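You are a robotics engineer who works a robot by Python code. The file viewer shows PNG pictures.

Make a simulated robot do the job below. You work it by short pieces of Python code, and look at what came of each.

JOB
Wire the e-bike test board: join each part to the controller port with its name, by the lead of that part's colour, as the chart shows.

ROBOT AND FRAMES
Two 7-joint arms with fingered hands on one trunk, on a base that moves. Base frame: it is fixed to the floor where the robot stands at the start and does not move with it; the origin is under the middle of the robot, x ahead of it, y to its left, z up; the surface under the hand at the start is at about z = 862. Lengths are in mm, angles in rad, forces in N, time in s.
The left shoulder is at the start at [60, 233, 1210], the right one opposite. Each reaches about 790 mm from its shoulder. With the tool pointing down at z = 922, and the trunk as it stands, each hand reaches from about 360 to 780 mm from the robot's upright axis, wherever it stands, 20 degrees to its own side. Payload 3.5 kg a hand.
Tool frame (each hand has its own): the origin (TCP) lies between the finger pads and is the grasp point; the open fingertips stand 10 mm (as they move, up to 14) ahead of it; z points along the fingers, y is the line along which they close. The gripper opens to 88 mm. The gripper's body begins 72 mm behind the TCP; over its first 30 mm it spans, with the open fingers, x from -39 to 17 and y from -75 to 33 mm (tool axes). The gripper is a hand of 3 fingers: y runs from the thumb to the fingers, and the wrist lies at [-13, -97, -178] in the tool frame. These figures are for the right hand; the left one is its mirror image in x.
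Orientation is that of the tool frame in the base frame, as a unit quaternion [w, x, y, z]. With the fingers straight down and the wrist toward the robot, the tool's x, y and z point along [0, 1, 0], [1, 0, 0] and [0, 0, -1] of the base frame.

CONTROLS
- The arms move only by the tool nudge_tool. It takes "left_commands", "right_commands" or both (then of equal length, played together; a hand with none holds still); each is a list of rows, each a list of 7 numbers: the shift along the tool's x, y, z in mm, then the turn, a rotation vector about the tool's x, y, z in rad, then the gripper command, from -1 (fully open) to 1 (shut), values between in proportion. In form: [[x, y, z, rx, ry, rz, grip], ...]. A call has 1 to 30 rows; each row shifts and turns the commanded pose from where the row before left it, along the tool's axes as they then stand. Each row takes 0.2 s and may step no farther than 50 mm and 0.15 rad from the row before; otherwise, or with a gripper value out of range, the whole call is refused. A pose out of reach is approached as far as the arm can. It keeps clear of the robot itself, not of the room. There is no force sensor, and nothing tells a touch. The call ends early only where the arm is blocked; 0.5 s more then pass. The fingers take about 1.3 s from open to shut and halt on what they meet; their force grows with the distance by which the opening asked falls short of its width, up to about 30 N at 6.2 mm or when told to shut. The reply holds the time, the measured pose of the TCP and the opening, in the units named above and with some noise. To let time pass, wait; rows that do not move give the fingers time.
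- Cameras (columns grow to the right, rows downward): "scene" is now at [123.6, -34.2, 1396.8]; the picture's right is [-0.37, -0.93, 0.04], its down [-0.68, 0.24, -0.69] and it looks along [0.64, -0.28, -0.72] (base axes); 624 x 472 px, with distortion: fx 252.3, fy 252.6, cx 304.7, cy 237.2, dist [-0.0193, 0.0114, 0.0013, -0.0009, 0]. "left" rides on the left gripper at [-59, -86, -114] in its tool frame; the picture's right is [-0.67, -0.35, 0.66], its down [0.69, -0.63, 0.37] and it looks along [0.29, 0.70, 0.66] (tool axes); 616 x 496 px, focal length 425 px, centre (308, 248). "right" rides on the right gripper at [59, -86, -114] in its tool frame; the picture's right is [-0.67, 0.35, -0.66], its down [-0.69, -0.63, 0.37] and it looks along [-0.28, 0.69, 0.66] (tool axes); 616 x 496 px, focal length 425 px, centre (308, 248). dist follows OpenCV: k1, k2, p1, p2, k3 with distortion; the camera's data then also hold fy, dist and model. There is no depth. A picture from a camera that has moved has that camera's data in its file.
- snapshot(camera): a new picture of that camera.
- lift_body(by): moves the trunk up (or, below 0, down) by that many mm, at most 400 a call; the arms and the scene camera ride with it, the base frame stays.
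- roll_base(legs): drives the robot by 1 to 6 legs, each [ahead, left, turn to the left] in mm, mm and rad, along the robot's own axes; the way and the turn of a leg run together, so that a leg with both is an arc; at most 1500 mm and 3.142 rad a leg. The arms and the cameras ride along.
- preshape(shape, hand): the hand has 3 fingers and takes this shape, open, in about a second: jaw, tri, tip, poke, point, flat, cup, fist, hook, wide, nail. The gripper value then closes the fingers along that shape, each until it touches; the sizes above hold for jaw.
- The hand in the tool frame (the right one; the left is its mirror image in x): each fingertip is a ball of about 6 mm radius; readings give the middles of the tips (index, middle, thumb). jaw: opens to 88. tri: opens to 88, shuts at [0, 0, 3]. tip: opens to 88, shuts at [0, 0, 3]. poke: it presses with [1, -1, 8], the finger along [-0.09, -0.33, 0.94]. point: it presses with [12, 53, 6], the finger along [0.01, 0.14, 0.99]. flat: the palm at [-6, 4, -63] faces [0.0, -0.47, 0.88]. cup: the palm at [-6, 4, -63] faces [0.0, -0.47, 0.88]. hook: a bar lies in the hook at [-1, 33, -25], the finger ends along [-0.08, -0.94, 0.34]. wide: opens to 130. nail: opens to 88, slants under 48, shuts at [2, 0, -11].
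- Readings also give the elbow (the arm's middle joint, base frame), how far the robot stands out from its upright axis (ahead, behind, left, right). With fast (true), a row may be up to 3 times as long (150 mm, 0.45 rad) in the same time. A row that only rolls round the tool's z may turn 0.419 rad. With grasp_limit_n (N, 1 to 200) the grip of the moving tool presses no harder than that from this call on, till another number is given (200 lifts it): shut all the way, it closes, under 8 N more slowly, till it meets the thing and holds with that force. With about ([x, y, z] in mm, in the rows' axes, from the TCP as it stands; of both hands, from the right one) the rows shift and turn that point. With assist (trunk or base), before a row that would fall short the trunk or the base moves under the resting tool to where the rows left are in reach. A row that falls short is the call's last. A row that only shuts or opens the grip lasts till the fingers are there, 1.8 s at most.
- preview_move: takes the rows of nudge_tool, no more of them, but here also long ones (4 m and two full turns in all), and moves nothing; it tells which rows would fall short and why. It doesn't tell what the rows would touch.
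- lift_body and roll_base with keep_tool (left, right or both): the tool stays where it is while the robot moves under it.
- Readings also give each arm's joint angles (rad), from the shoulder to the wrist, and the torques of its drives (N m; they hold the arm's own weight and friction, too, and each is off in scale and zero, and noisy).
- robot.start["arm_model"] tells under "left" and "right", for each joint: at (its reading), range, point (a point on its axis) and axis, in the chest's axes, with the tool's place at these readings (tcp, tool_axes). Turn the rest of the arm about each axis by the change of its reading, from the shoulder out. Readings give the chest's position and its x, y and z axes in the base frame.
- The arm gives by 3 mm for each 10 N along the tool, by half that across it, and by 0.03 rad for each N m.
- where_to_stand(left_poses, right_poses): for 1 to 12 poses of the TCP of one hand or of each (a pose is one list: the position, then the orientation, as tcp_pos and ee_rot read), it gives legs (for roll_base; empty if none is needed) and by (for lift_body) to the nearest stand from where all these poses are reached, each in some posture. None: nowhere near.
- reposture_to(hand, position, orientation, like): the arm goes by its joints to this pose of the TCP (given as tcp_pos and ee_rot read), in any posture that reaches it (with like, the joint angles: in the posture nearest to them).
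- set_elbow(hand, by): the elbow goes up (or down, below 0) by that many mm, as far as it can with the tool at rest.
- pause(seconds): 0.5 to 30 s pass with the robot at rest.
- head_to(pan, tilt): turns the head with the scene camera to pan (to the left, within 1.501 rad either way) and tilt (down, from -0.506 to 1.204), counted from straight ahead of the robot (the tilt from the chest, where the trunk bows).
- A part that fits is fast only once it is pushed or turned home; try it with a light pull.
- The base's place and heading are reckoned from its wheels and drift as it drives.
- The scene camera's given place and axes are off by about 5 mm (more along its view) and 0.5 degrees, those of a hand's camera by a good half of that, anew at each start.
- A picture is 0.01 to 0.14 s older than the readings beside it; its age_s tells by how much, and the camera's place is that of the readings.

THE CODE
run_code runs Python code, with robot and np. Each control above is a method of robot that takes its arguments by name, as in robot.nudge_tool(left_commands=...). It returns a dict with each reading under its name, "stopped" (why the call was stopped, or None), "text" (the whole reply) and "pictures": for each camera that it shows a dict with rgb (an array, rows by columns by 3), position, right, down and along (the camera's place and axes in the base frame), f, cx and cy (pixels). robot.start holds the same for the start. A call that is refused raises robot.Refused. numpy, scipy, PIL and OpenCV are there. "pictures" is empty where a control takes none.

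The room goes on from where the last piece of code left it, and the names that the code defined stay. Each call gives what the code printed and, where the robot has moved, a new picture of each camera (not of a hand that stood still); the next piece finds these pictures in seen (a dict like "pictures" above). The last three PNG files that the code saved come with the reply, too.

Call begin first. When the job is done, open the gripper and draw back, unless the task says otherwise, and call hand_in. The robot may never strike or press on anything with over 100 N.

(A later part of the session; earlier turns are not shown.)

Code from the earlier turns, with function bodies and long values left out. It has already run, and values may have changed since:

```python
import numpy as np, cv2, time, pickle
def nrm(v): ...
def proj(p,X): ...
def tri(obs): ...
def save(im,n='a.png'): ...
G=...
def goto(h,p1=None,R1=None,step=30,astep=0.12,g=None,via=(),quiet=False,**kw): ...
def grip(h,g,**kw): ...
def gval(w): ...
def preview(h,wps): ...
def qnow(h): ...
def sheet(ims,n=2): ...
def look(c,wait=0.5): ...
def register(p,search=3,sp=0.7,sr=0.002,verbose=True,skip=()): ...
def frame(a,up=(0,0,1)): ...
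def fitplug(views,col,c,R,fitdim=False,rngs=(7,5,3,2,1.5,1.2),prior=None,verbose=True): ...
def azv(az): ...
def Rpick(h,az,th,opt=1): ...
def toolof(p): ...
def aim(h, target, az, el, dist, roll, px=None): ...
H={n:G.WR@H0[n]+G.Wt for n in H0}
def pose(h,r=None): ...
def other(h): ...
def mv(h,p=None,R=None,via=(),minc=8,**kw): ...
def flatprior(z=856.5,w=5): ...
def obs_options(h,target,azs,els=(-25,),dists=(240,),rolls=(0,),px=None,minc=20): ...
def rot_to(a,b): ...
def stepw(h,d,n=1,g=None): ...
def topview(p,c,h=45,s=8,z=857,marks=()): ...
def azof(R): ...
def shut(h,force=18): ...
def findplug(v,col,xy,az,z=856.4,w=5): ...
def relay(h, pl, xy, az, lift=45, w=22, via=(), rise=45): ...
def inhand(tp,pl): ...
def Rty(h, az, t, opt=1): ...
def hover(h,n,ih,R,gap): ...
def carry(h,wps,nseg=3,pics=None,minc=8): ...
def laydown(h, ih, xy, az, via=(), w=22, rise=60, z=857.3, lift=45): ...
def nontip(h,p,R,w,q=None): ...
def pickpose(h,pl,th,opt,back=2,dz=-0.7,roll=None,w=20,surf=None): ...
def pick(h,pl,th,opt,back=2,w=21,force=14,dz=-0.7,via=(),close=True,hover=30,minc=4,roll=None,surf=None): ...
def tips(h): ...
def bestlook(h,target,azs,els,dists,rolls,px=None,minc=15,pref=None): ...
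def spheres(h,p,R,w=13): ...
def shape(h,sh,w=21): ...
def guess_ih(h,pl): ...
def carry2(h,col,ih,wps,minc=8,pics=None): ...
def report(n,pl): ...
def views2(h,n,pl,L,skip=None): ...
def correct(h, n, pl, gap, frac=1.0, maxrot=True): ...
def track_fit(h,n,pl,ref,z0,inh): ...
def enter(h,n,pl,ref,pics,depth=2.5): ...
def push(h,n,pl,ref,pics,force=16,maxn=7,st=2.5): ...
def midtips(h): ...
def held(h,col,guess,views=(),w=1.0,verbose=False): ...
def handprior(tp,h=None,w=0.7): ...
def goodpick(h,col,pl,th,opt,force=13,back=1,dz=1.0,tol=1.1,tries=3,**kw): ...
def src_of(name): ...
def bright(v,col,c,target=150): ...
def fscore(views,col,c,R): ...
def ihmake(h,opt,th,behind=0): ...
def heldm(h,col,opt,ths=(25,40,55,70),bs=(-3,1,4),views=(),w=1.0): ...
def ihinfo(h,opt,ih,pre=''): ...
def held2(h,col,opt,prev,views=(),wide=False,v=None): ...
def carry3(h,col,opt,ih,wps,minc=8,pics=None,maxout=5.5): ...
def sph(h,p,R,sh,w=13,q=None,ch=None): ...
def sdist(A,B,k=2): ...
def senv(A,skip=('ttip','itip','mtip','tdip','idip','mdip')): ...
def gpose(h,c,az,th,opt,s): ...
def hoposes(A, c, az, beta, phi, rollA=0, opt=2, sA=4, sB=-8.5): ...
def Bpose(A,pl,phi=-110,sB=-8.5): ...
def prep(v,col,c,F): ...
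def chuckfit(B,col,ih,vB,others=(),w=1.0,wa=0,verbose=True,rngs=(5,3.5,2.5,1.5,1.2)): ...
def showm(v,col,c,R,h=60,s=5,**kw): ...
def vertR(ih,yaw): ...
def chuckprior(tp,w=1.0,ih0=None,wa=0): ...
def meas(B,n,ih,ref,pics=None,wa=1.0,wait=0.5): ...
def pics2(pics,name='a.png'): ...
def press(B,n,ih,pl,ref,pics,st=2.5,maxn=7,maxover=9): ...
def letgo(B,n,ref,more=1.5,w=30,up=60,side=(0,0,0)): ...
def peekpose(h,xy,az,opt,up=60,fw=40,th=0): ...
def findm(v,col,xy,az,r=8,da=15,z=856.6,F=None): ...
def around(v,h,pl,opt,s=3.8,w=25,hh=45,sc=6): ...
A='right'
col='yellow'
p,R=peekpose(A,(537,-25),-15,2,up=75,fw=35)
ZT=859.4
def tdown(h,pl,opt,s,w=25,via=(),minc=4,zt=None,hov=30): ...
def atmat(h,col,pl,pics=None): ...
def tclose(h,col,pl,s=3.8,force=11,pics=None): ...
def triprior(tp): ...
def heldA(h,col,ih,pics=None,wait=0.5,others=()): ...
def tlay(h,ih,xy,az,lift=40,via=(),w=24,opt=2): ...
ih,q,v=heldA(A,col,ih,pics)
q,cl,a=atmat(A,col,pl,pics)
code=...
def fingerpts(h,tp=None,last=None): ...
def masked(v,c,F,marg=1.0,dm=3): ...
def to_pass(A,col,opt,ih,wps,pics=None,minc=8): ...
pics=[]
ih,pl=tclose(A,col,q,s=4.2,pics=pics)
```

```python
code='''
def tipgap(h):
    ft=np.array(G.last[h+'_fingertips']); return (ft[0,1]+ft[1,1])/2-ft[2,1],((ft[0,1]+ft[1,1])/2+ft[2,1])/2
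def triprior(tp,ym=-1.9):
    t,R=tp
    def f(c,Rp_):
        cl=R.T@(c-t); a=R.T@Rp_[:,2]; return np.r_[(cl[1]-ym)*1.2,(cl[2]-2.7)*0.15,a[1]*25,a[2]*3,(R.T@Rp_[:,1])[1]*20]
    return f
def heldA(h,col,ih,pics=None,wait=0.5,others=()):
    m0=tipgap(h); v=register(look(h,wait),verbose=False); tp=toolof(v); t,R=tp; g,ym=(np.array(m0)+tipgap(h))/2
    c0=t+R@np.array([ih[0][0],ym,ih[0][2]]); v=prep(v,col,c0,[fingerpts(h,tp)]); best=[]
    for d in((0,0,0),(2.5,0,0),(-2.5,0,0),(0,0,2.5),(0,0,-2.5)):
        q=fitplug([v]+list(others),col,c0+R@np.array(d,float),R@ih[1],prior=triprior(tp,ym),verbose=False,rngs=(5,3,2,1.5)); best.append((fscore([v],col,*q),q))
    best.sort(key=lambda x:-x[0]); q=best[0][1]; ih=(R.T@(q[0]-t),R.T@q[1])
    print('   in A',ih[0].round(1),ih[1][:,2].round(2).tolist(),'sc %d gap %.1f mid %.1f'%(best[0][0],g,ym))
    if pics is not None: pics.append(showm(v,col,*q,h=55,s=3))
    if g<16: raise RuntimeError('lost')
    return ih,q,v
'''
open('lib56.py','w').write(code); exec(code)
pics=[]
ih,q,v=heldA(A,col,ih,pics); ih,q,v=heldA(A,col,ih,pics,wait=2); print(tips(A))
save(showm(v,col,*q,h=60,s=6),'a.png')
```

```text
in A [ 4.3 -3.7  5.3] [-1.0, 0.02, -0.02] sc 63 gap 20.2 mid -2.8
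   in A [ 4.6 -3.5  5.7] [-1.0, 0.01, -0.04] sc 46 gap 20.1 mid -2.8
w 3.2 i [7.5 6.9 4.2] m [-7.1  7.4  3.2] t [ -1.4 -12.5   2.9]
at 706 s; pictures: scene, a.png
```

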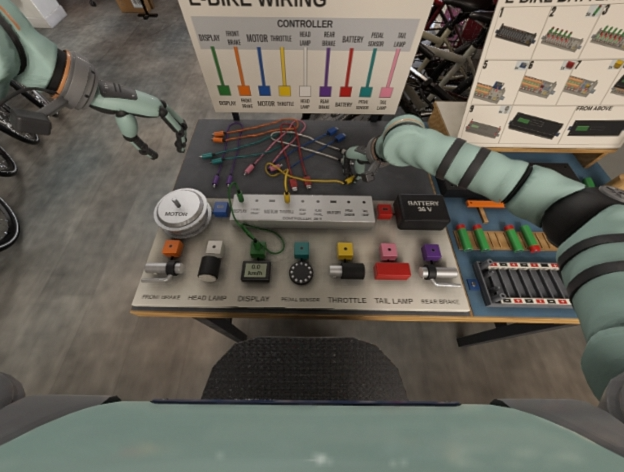

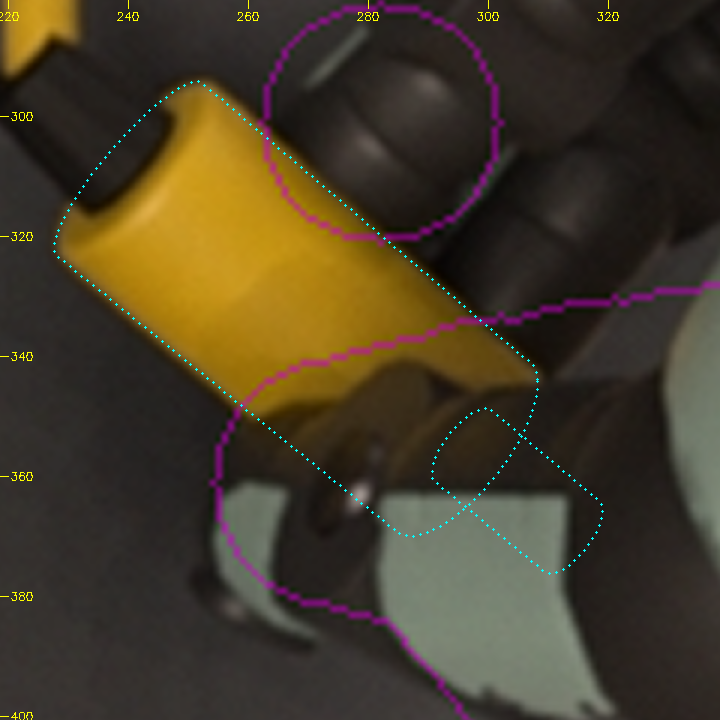

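```python
pics=[]
stepw(A,[0,0,-11.5],3); grip(A,gval(23)); stepw(A,[0,0,-2.3],2); print(pose(A)[0])
ih,pl=tclose(A,col,q,s=4.0,pics=pics); print(pose(A)[0])
stepw(A,[0,0,12],3); ih,q,v=heldA(A,col,ih,pics); print(tips(A))
save(sheet(pics,5),'a.png')
```

```text
[ 584.24 -124.73  860.2 ]
   at mat: c [6.74 0.12 3.04] skew -8.5 s 6.7 sc 104
   at mat: c [ 5.72 -0.65  2.81] skew -7.8 s 5.6 sc 102
   at mat: c [3.08 0.27 2.79] skew -8.2 s 3.1 sc 101
width 6.0 [[7.6, 8.1, 2.8], [-7.9, 6.2, 2.7], [0.9, -13.6, 3.3]]
[ 579.63 -121.91  859.7 ]
   in A [ 5.5 -3.   4. ] [-0.99, -0.0, 0.11] sc 75 gap 21.2 mid -2.6
w 5.9 i [7.9 8.9 3.5] m [-6.8  7.1  3.5] t [  0.  -13.2   2.9]
at 722 s; pictures: scene, right, a.png
```

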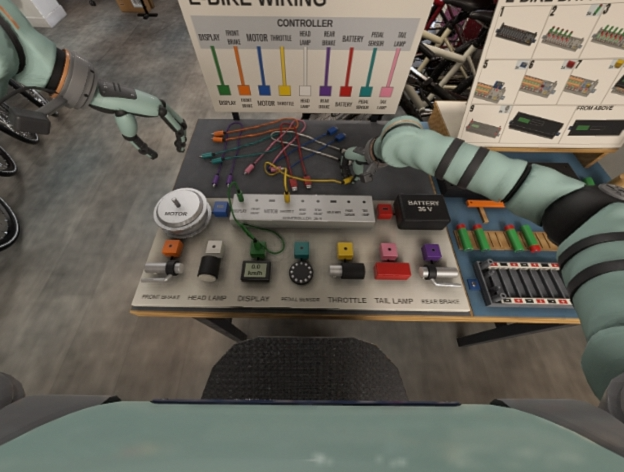

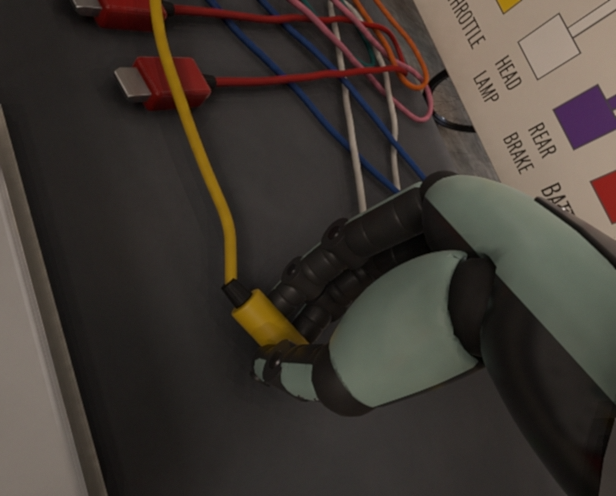

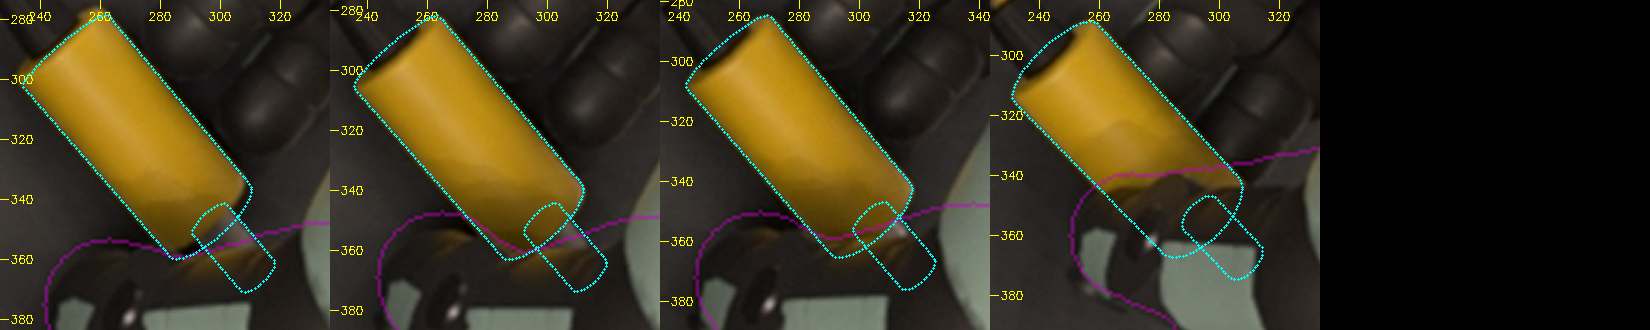

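```python
pics=[]
try:
    for wp in([578,-122,905],-58,8),([565,-105,955],-63,32),([540,-70,1005],-70,62):
        ih,pl,vA=to_pass(A,col,2,ih,[wp],pics)
        if ih[0][2]>5.5: print('slipping'); break
finally: save(sheet(pics,5),'a.png')
```

```text
[ 580. -124.  906.]   in A [ 5.5 -2.9  4.1] [-0.99, -0.0, 0.11] sc 76 gap 21.2 mid -2.6
   q [ 1.16  0.86 -1.06  1.52  1.5  -1.02  0.65]
[ 566. -110.  956.]   in A [ 5.4 -3.3  3.9] [-0.99, 0.0, 0.13] sc 73 gap 21.1 mid -2.7
   q [ 1.1   0.91 -0.92  1.51  1.88 -0.97  0.6 ]
[ 543.  -74. 1003.]   in A [ 5.2 -3.2  4.2] [-0.99, -0.0, 0.1] sc 46 gap 20.5 mid -2.9
   q [ 0.93  0.88 -0.75  1.58  2.12 -0.79  0.64]
at 728 s; pictures: scene, right, a.png
```

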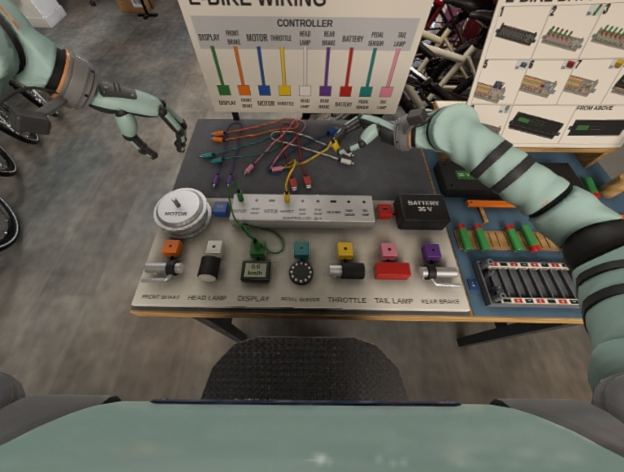

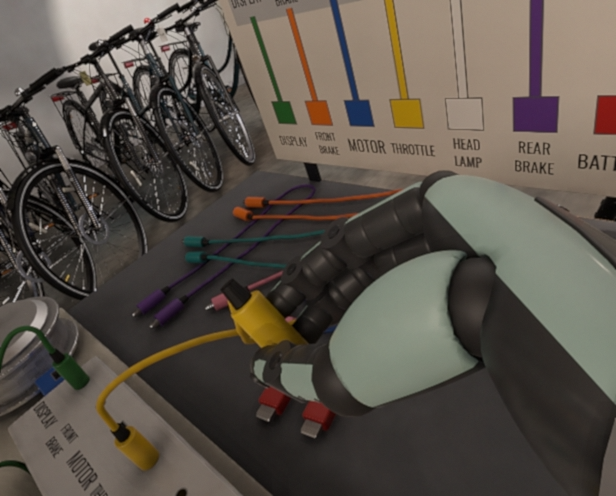

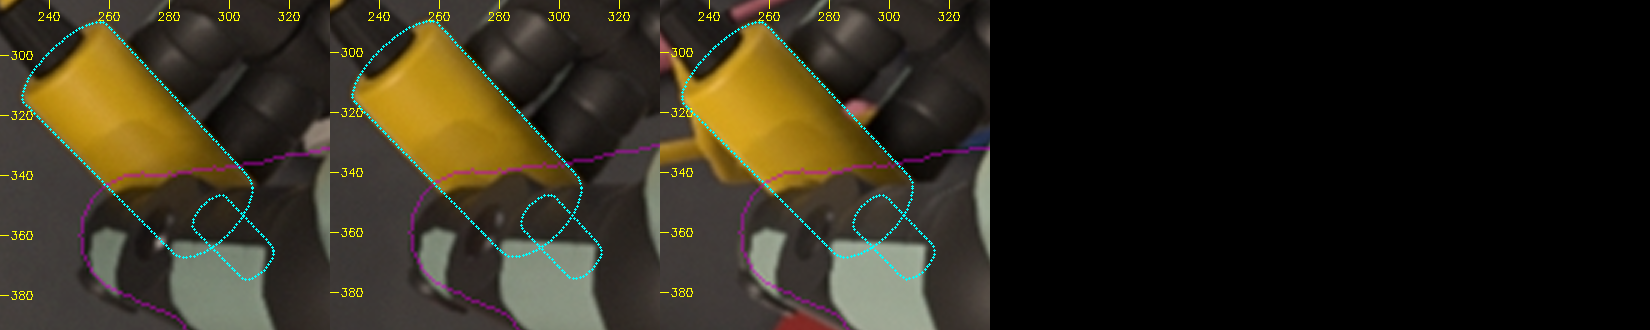

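```python
B='left'
grip(B,gval(34))
pB,RB=Bpose(A,pl); p1=pB+RB@[-50,0,-50]; p2_=pB+RB@[-8,0,-42]
mv(B,p2_,RB,via=[(p1+[0,50,20],RB),(p1,RB)],minc=8)
vB=register(look(B)); vA=register(look(A,0))
F=[fingerpts(A,toolof(vA)),fingerpts(B,toolof(vB))]
V=[prep(x,col,pl[0],F) for x in(vA,vB)]
pl=fitplug(V,col,*pl); tb=toolof(vB); print('in B',tb[1].T@(pl[0]-tb[0]),tb[1].T@pl[1][:,2]); tp=toolof(vA); print('in A',tp[1].T@(pl[0]-tp[0]),tp[1].T@pl[1][:,2])
save(sheet([showm(x,col,*pl,h=100,s=4) for x in V],2),'a.png')
```

```text
left at [ 524.14  -52.42 1053.7 ] err [-0.18 -3.33 -0.48] ang 0.005 w 34.8
   q [ 1.11  0.37 -0.42  1.48  1.89 -1.54 -0.26] clr (40.6, 'itip', 'right_tdip')
left reg 4 rms 0.08 d [-0.1  -0.35  2.32] [-1.2  -0.75  0.88]
right reg 1 rms 0.01 d [-0.05 -0.13  0.01] [ 0.37 -0.14  0.26]
yellow c [ 538.09  -70.54 1006.54] axis [0.078, -0.489, -0.869] az -81.0 n [(56, 155), (50, 103)] mad 0.11 
in B [ 6.76 -0.4  52.35] [-0.04  0.14  0.99]
in A [ 5.87 -4.57  2.46] [-1.   -0.09 -0.02]
at 732 s; pictures: scene, left, a.png
```

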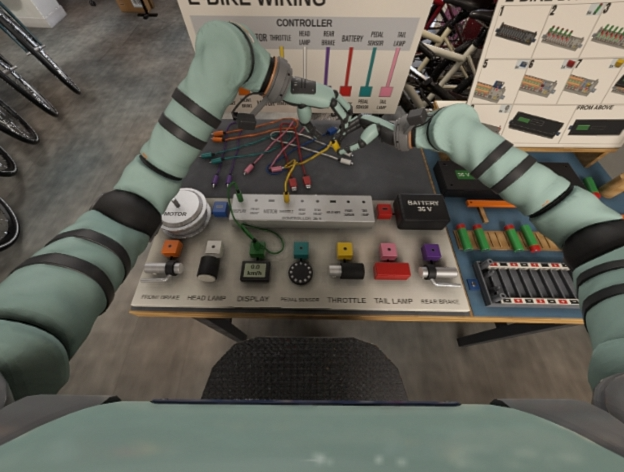

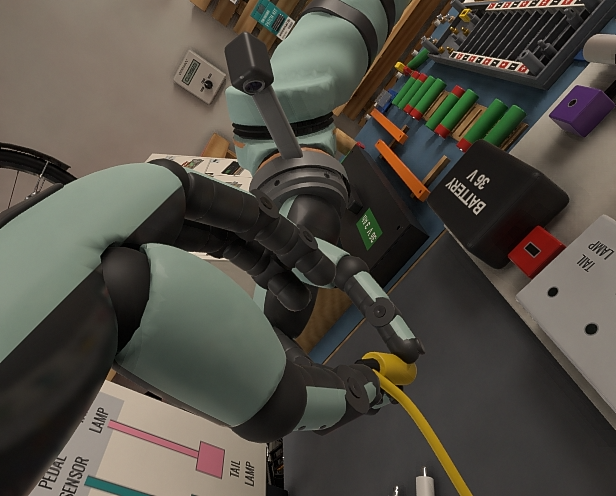

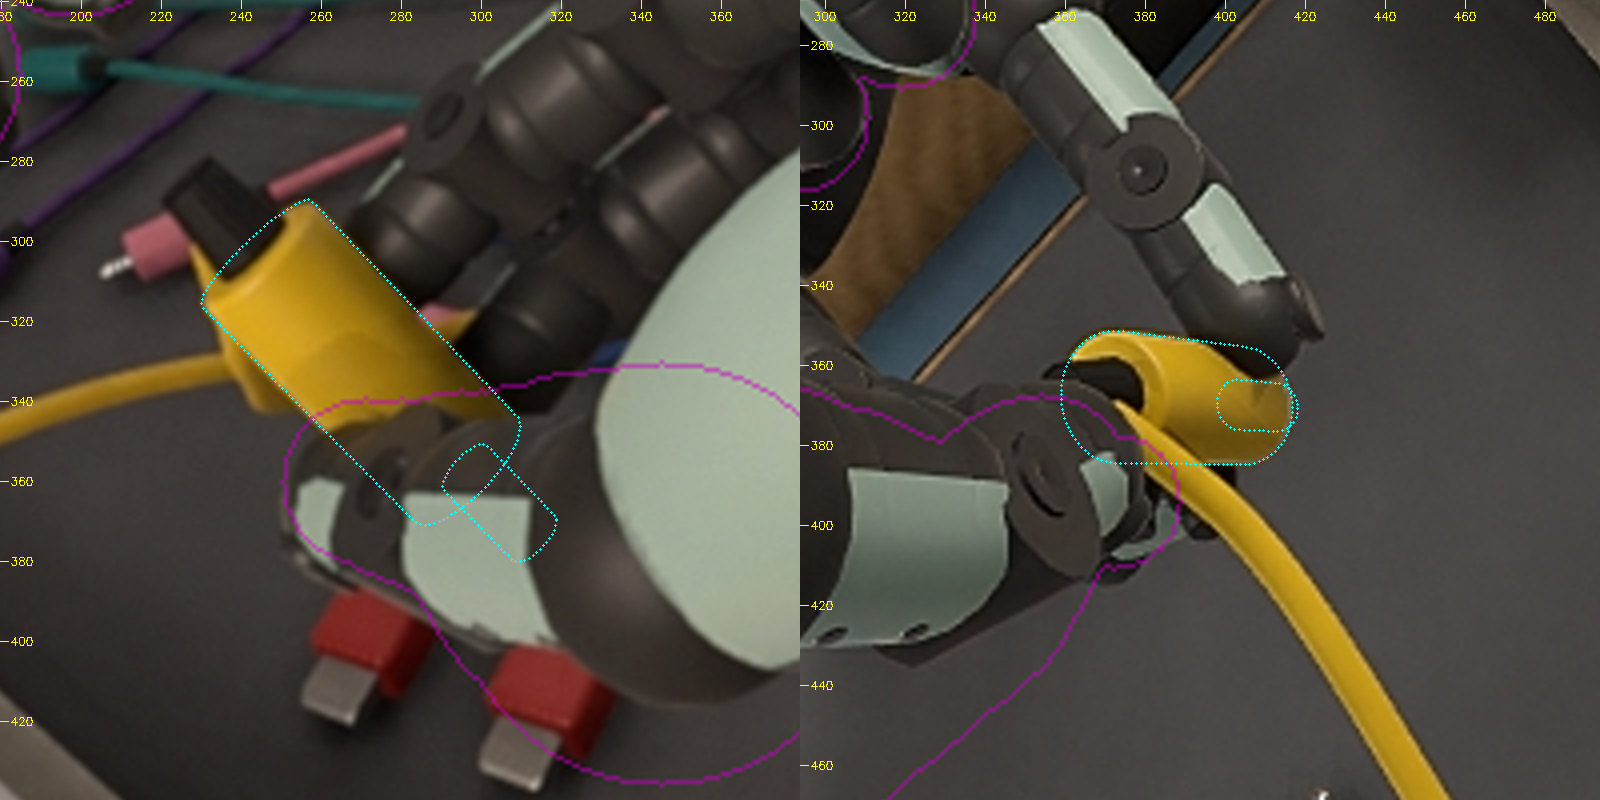

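```python
def tri_curve(v1,P1,v2,P2):
    def dens(P):
        P=np.array(P,float); return np.vstack([np.linspace(a,b,12) for a,b in zip(P,P[1:])])
    D2=dens(P2); out=[]
    for u in P1:
        best=min(((np.abs(np.concatenate(r)).sum(),tuple(X)) for X,r in(tri([(v1,u),(v2,w)]) for w in D2)))
        out.append((np.array(best[1]),best[0]))
    return out
for X,e in tri_curve(vA,[(229,303),(234,316),(238,328),(245,340)],vB,[(368,366),(380,377),(400,398),(420,425),(440,465),(455,495)]):
    d=tb[1].T@(X-pl[0]); print(X,'rel plug in B',d,'ang %.0f'%np.degrees(np.arctan2(d[1],d[0])),'err %.1f'%e)
```

```text
[ 535.14  -56.67 1017.16] rel plug in B [ -1.41  -9.03 -15.19] ang -99 err 0.0
[ 536.91  -50.19 1005.49] rel plug in B [ -0.95 -19.32  -6.52] ang -93 err 0.2
[538.35 -46.27 996.65] rel plug in B [ -0.52 -26.21   0.42] ang -91 err 7.3
[538.78 -49.1  992.9 ] rel plug in B [ -0.6  -24.92   4.96] ang -91 err 18.9
at 732 s; pictures: none, as the robot has not moved
```

```python
a=nrm(pl[1][:,2]+pose(B)[1][:,2]); pl=(pl[0],rot_to(pl[1][:,2],a)@pl[1])
pB,RB=Bpose(A,pl,sB=-9); off=tb[0]-pose(B)[0]; print('reg offset',off)
pB=pB-off*0.7
grip(B,gval(25)); pics=[]
for o in([-15,0,-25],[-15,0,-1],[1.5,0,-1]):
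    goto(B,pB+RB@o,RB,step=5); vB=register(look(B),verbose=False); pics.append(showm(vB,col,*pl,h=70,s=4))
vA=register(look(A,0)); pics.append(showm(vA,col,*pl,h=70,s=4))
save(sheet(pics,2),'a.png')
```

```text
reg offset [ 0.56 -0.08  0.49]
left at [ 520.14  -53.45 1034.7 ] err [ 0.93  1.01 -2.58] ang 0.005 w 26.6
left at [ 519.89  -65.38 1015.3 ] err [-1.68 -0.69 -0.4 ] ang 0.004 w 26.6
left at [ 540.15  -64.55 1017.7 ] err [2.18 0.01 0.28] ang 0.003 w 26.7
right reg 1 rms 0.01 d [-0.08 -0.13 -0.01] [ 0.36 -0.26  0.29]
at 739 s; pictures: scene, left, a.png
```

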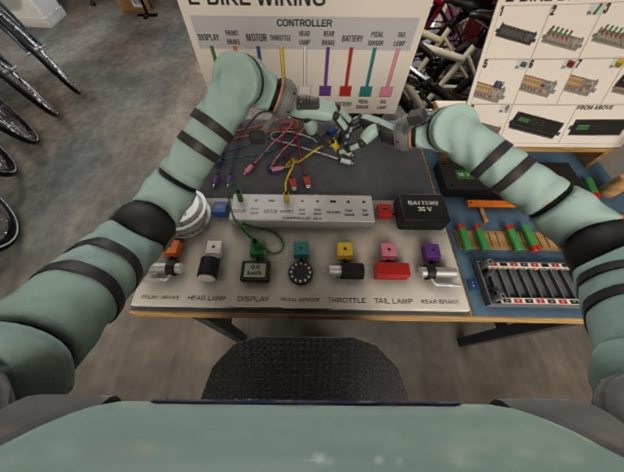

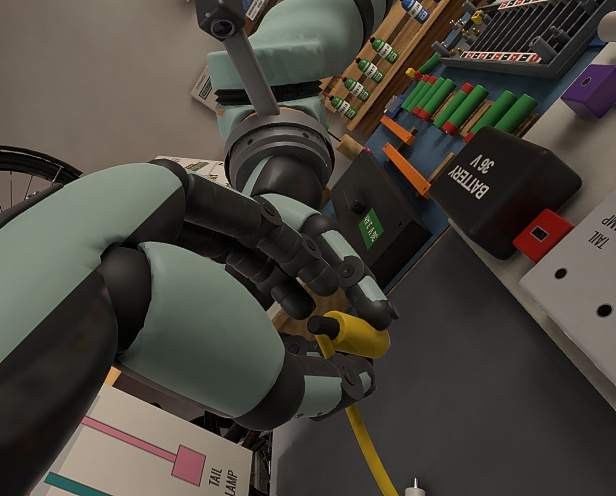

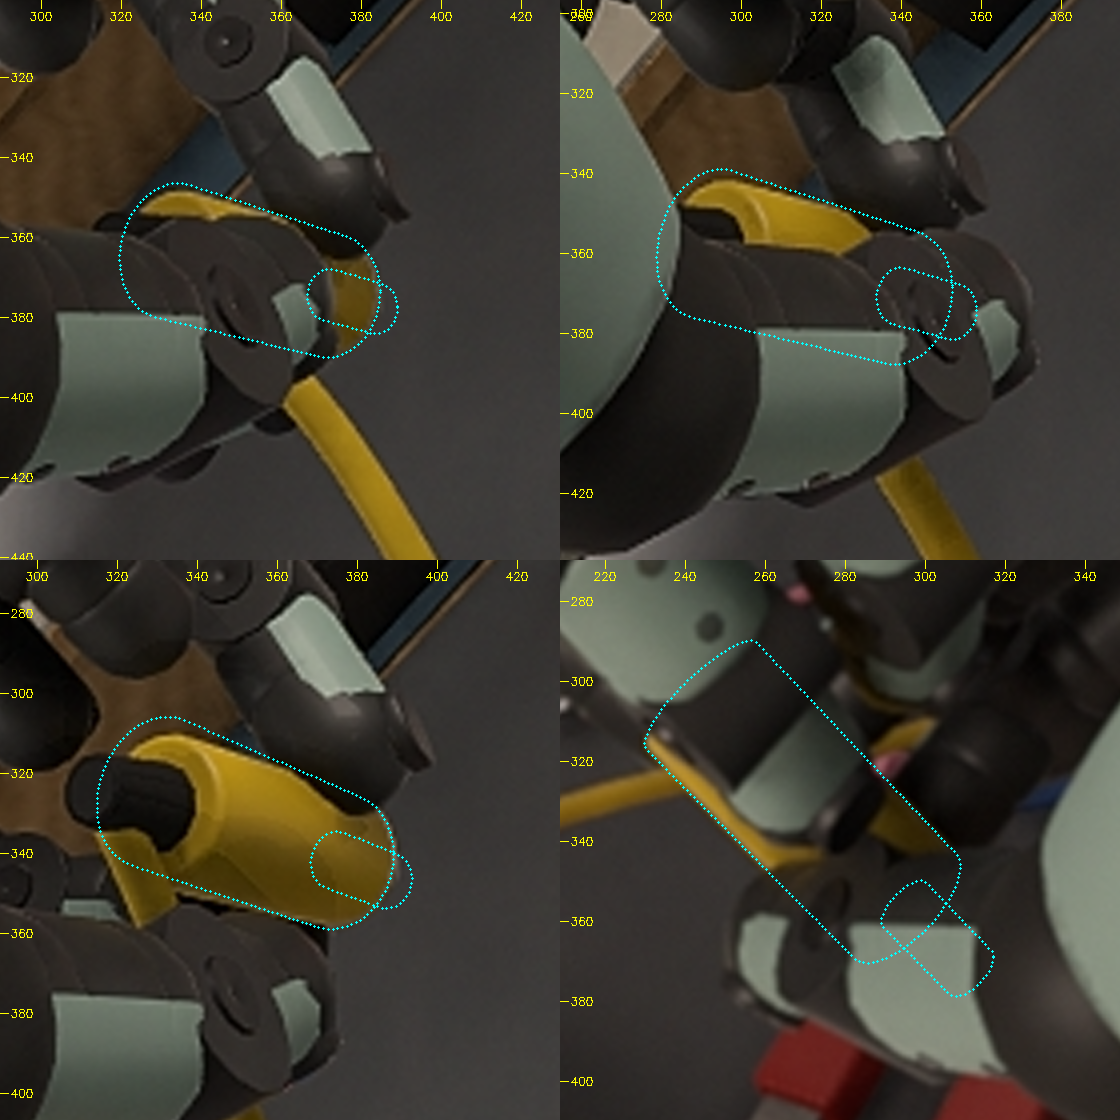

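```python
code='''
def seeB(B,col,pl,pics=None):
    vB=register(look(B),verbose=False); tb=toolof(vB); v=prep(vB,col,pl[0],[fingerpts(B,tb),fingerpts(other(B))]); c0,R0=pl
    q=fitplug([v],col,c0,R0,prior=lambda c,R:np.r_[(c-c0)*0.8,(R[:,2]-R0[:,2])*20,(R[:,0]-R0[:,0])*20],verbose=False,rngs=(7,5,3,2,1.5))
    ih=(tb[1].T@(q[0]-tb[0]),tb[1].T@q[1]); print('   seen in B',ih[0].round(1),ih[1][:,2].round(2).tolist(),'sc %d'%fscore([v],col,*q))
    if pics is not None: pics.append(showm(v,col,*q,h=55,s=3))
    return ih,q
def take(A,B,col,pl,pics=None,sB=-8.5,force=16,yc=0.8,side=(0,0,0)):
    for k in range(3):
        ih,q=seeB(B,col,pl,pics); d=ih[0]+ih[1][:,2]*sB-[0,yc,2.8]
        if np.abs(d).max()<1.2: break
        if np.abs(d).max()>8: raise RuntimeError('far off')
        stepw(B,pose(B)[1]@d*0.85,2)
    shut(B,force); g,ym=tipgap(B)
    if g<13.5: raise RuntimeError('B has nothing')
    grip(A,gval(30)); pA,RA=pose(A); a=q[1][:,2]
    goto(A,pA+a*6-RA[:,2]*10,RA,step=5,quiet=True); goto(A,pA+a*12-RA[:,2]*45+np.array(side,float),RA,step=10,quiet=True)
    vA=register(look(A),verbose=False); vB=register(look(B,0),verbose=False)
    ih,pl,V=chuckfit(B,col,ih,vB,[vA],wa=0.15); print(tips(B))
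    if pics is not None: pics+=[showm(x,col,*pl,h=55,s=3) for x in V]
    G.ihB=ih; G.plB=pl
    return ih,pl
'''
open('lib57.py','w').write(code); exec(code)
pics=[]
try: ihB,pl=take(A,B,col,pl,pics)
finally: save(sheet(pics,5),'a.png')
```

```text
seen in B [-3.4 -1.3 12.9] [-0.03, 0.04, 1.0] sc 49
   seen in B [-0.3  0.9 11.5] [-0.01, 0.05, 1.0] sc 44
width 4.9 [[-7.3, 7.0, 3.2], [8.3, 7.9, 3.1], [0.5, -10.0, 1.7]]
yellow c [ 538.59  -70.35 1006.49] axis [0.083, -0.427, -0.901] az -79.0 n [(47, 132), (20, 132)] mad 0.14 
   in B [-0.27  0.7  11.1 ] [-0.019, 0.0, 1.0] w 5.1
w 5.1 i [-7.3  7.   3.2] m [8.3 7.9 3.1] t [  0.5 -10.    1.7]
at 747 s; pictures: scene, right, left, a.png
```

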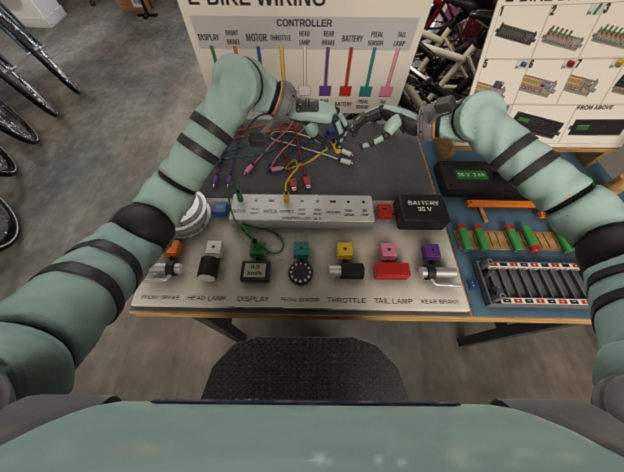

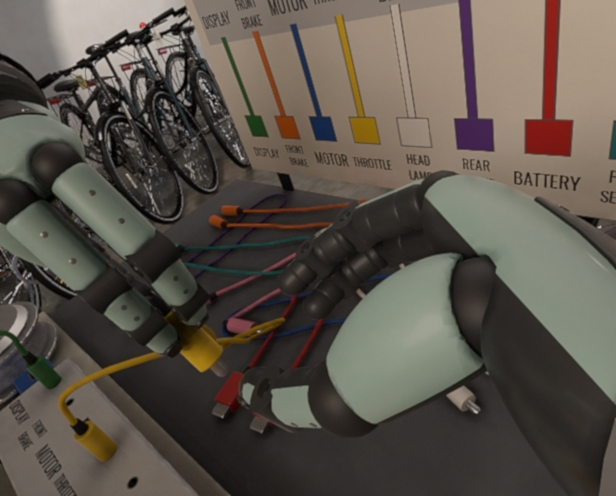

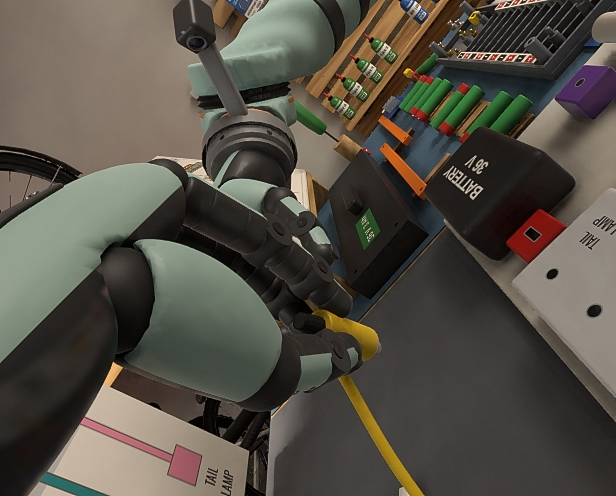

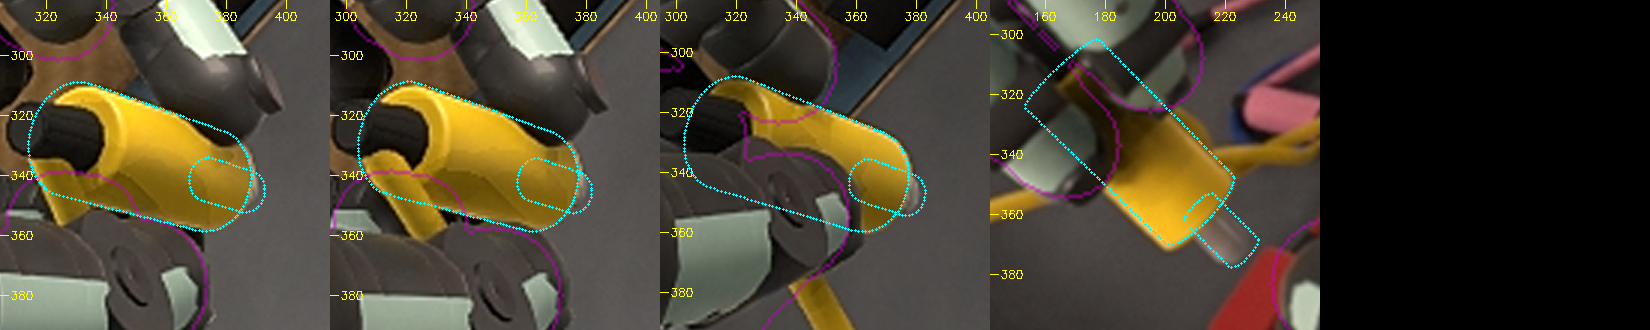

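```python
n='s_yellow'
p,R=aim(A,[450,-30,950],85,-20,400,-30,(150,200)); print(p); mv(A,p,R,minc=8)
Rv=vertR(ihB,-70); pics=[]
for p in([500,-90,1080],[420,-130,1100]):
    mv(B,p,Rv,step=15,astep=0.08); pics.append(look(A)['rgb'])
save(sheet(pics,2),'a.png')
```

```text
[ 491.58 -281.91 1023.07]
right at [ 490.95 -282.58 1022.2 ] err [-0.64 -0.68 -0.87] ang 0.007 w 30.7
   q [ 0.65  1.03 -0.2   1.42  2.73 -1.67 -0.48] clr (42.4, 'itip', 'left_mtip')
left at [ 501.11  -88.32 1079.8 ] err [ 1.11  1.68 -0.2 ] ang 0.006 w 3.2
   q [ 1.41  0.36 -0.68  1.49  1.75 -1.73  0.5 ] clr (107.7, 'arm3', 'parts')
left at [ 417.3  -130.66 1102.2 ] err [-2.7  -0.66  2.2 ] ang 0.009 w 2.9
   q [ 1.49  0.33 -0.76  1.71  1.77 -1.77  0.84] clr (139.4, 'mpip', 'right_ipip')
at 755 s; pictures: scene, right, left, a.png
```

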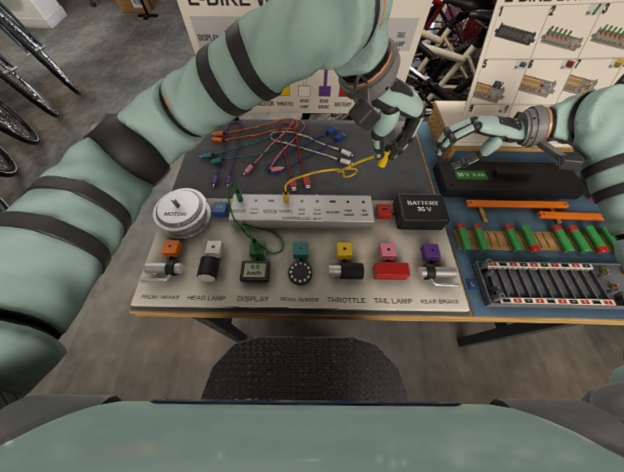

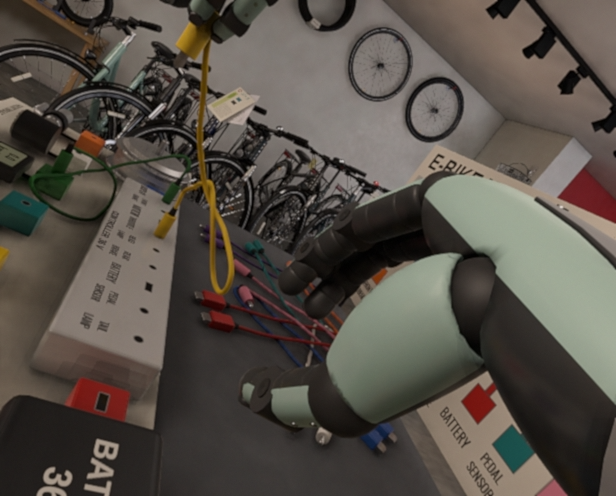

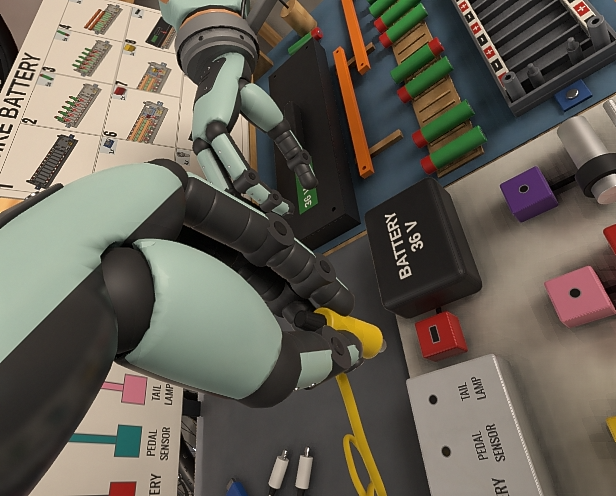

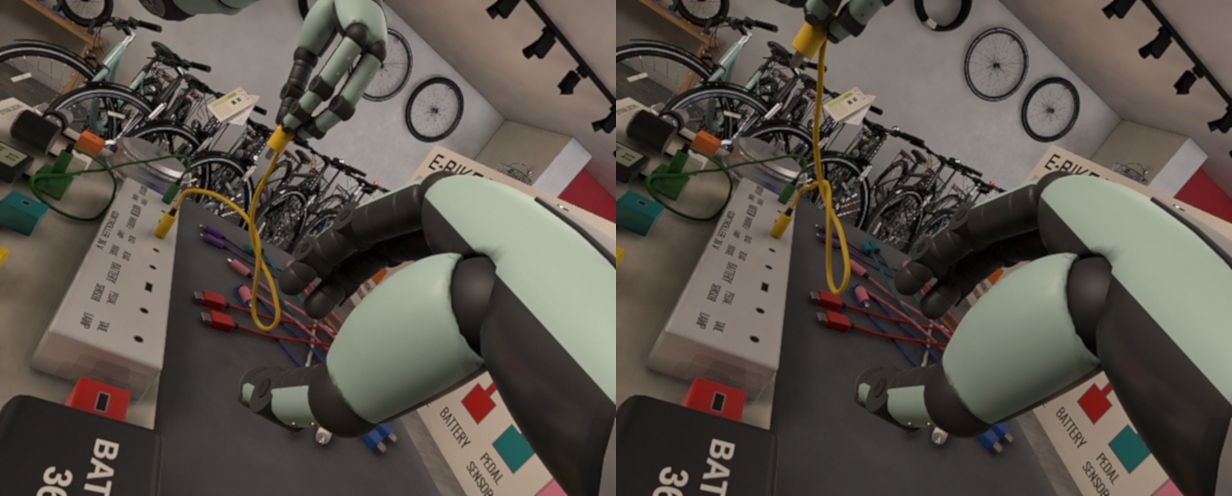

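```python
pics=[]
Rv=vertR(ihB,-85)
for p in([350,-130,1080],[300,-120,1060]):
    mv(B,p,Rv,step=12,astep=0.08); pics.append(look(A)['rgb']); pics.append(look('scene',0)['rgb'])
save(sheet(pics,2),'a.png'); print(tips(B))
```

```text
left at [ 350.27 -131.77 1078.4 ] err [ 0.27 -1.77 -1.6 ] ang 0.008 w 2.9
   q [ 1.41  0.31 -0.78  1.88  1.83 -1.77  0.73] clr (152.5, 'mpip', 'right_ipip')
left at [ 299.75 -117.91 1058.8 ] err [-0.25  2.09 -1.2 ] ang 0.005 w 2.7
   q [ 1.37  0.35 -0.85  2.09  1.77 -1.75  0.9 ] clr (150.7, 'arm3', 'axle')
w 2.7 i [-8.1  6.6  3.3] m [6.8 7.6 3.8] t [ -0.7 -10.2   3. ]
at 759 s; pictures: scene, left, a.png
```

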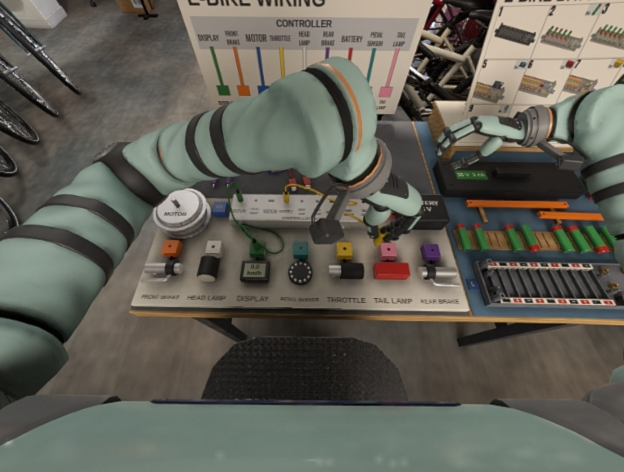

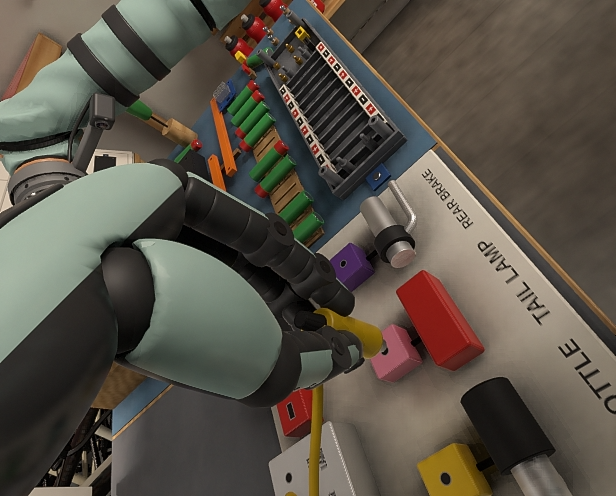

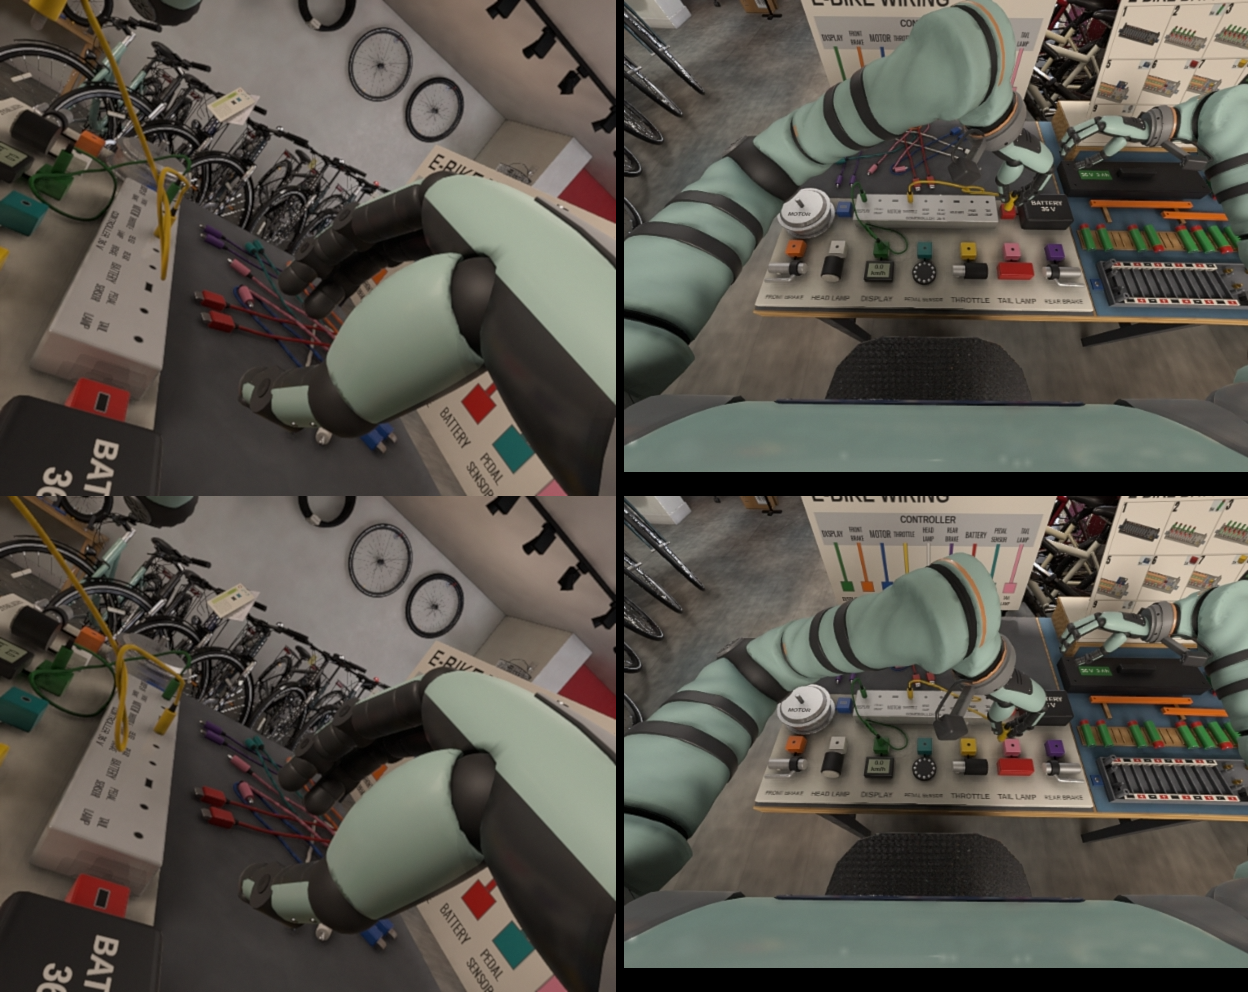

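```python
pics=[]
Rv=vertR(ihB,-70); ph=hover(B,n,ihB,Rv,14)
mv(B,[275,-110,960],Rv,step=12,astep=0.08); pics.append(look(A)['rgb'])
mv(B,ph,Rv,via=[(ph+[-30,-8,12],Rv)],step=10); pics.append(look(A)['rgb'])
save(sheet(pics,2),'a.png')
o=obs_options(A,H[n]+[0,0,8],(20,40,55,70,85,100),(-25,-32),(210,240),(-45,-30,-15),(146,200),minc=15)
o.sort(key=lambda t:t[0])
for c in o[:12]: print('%.2f'%c[0],c[1:5],c[7])
```

```text
left at [ 275.53 -110.09  959.9 ] err [ 0.53 -0.09 -0.1 ] ang 0.005 w 2.7
   q [ 1.15  0.32 -1.08  2.23  1.35 -1.79  1.21] clr (58.1, 'mtip', 'parts')
left at [363.43 -95.96 931.  ] err [ 0.85 -1.42 -0.84] ang 0.007 w 2.7
   q [ 1.06  0.4  -0.98  2.    1.33 -1.58  0.81] clr (31.5, 'itip', 'parts')
0.49 (85, -32, 240, -15) (22.3, 'tdip', 'bat')
0.58 (85, -32, 240, -30) (29.7, 'ttip', 'bat')
0.72 (85, -32, 240, -45) (44.4, 'ttip', 'bat')
0.87 (100, -32, 240, -30) (28.3, 'ttip', 'ctrl')
0.91 (100, -32, 210, -45) (20.8, 'ttip', 'ctrl')
0.92 (100, -32, 240, -45) (37.8, 'ttip', 'ctrl')
0.97 (85, -32, 210, -45) (21.2, 'ttip', 'ctrl')
0.98 (85, -25, 240, -30) (16.9, 'tdip', 'bat')
0.99 (70, -32, 240, -15) (23.3, 'ttip', 's_pink')
1.00 (70, -32, 240, -30) (35.4, 'ttip', 's_pink')
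1.06 (85, -25, 240, -45) (31.3, 'tdip', 'bat')
1.24 (70, -32, 240, -45) (47.3, 'ttip', 'bat')
at 764 s; pictures: scene, left, a.png
```

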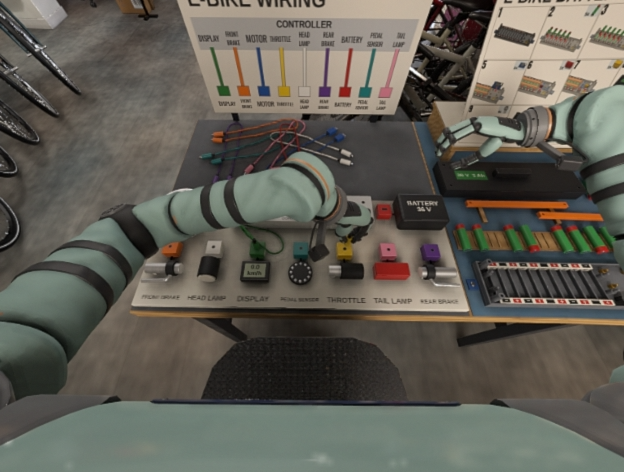

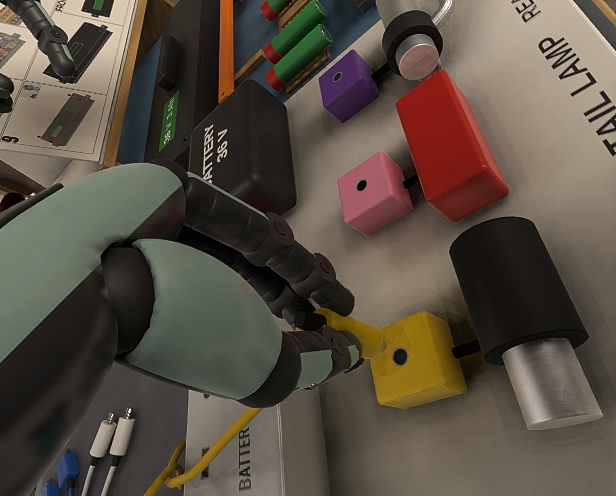

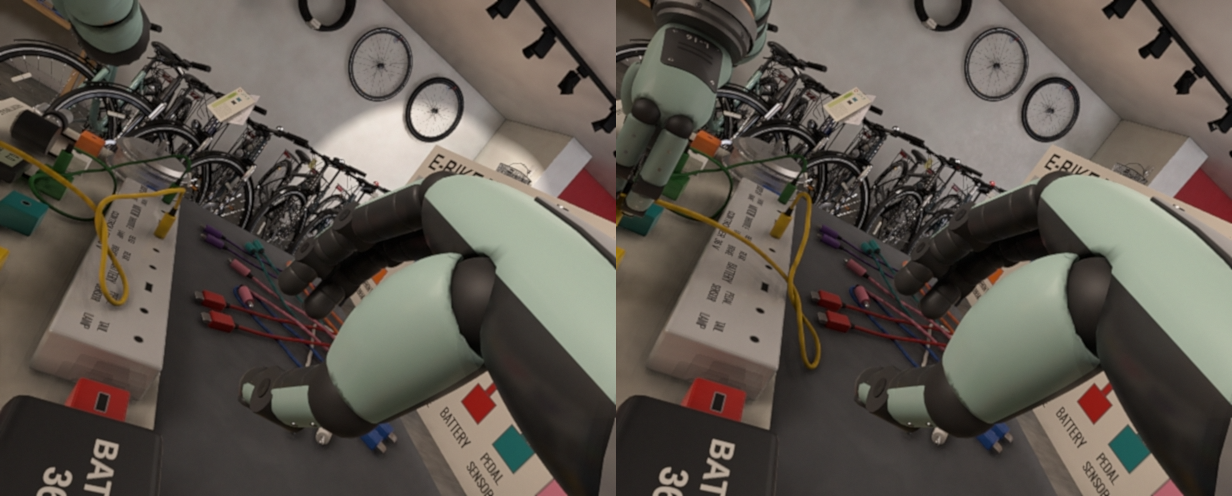

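```python
pics=[]
p,R=aim(A,[420,-30,910],85,-35,380,-30,(150,200)); mv(A,p,R,minc=8)
for p,yaw in(([265,-95,945],-70),([255,-30,940],-35),([290,-20,938],0)):
    mv(B,p,vertR(ihB,yaw),step=12,astep=0.08); pics.append(look(A)['rgb'])
save(sheet(pics,3),'a.png')
```

```text
right at [ 465.04 -239.58 1031.5 ] err [-0.35 -1.23 -1.62] ang 0.008 w 30.7
   q [ 0.71  1.13 -0.3   1.72  2.47 -1.52 -0.25] clr (108.0, 'ttip', 'bat')
left at [266.37 -94.85 946.3 ] err [1.37 0.15 1.3 ] ang 0.009 w 3.0
   q [ 1.08  0.36 -1.1   2.3   1.31 -1.78  1.21] clr (33.5, 'itip', 'parts')
left at [255.38 -29.43 942.  ] err [0.38 0.57 2.  ] ang 0.004 w 2.0
   q [ 0.81  0.27 -1.09  2.52  1.47 -2.72  2.16] clr (40.7, 'mtip', 'parts')
Traceback (most recent call last):
  File "code139", line 4, in <module>
    mv(B,p,vertR(ihB,yaw),step=12,astep=0.08); pics.append(look(A)['rgb'])
    ~~^^^^^^^^^^^^^^^^^^^^^^^^^^^^^^^^^^^^^^^
RuntimeError: left hand would fall short: row 1 (row 1: joint 7 at its end (1 is at the shoulder); short by 8.0 mm and 0.14 rad; another posture of the arm reaches the last pose; with assist the robot looks for a place from which the rows are in reach)
left fingertips at the last pose, as now bent (base frame): [
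at 771 s; pictures: scene, right, left
```

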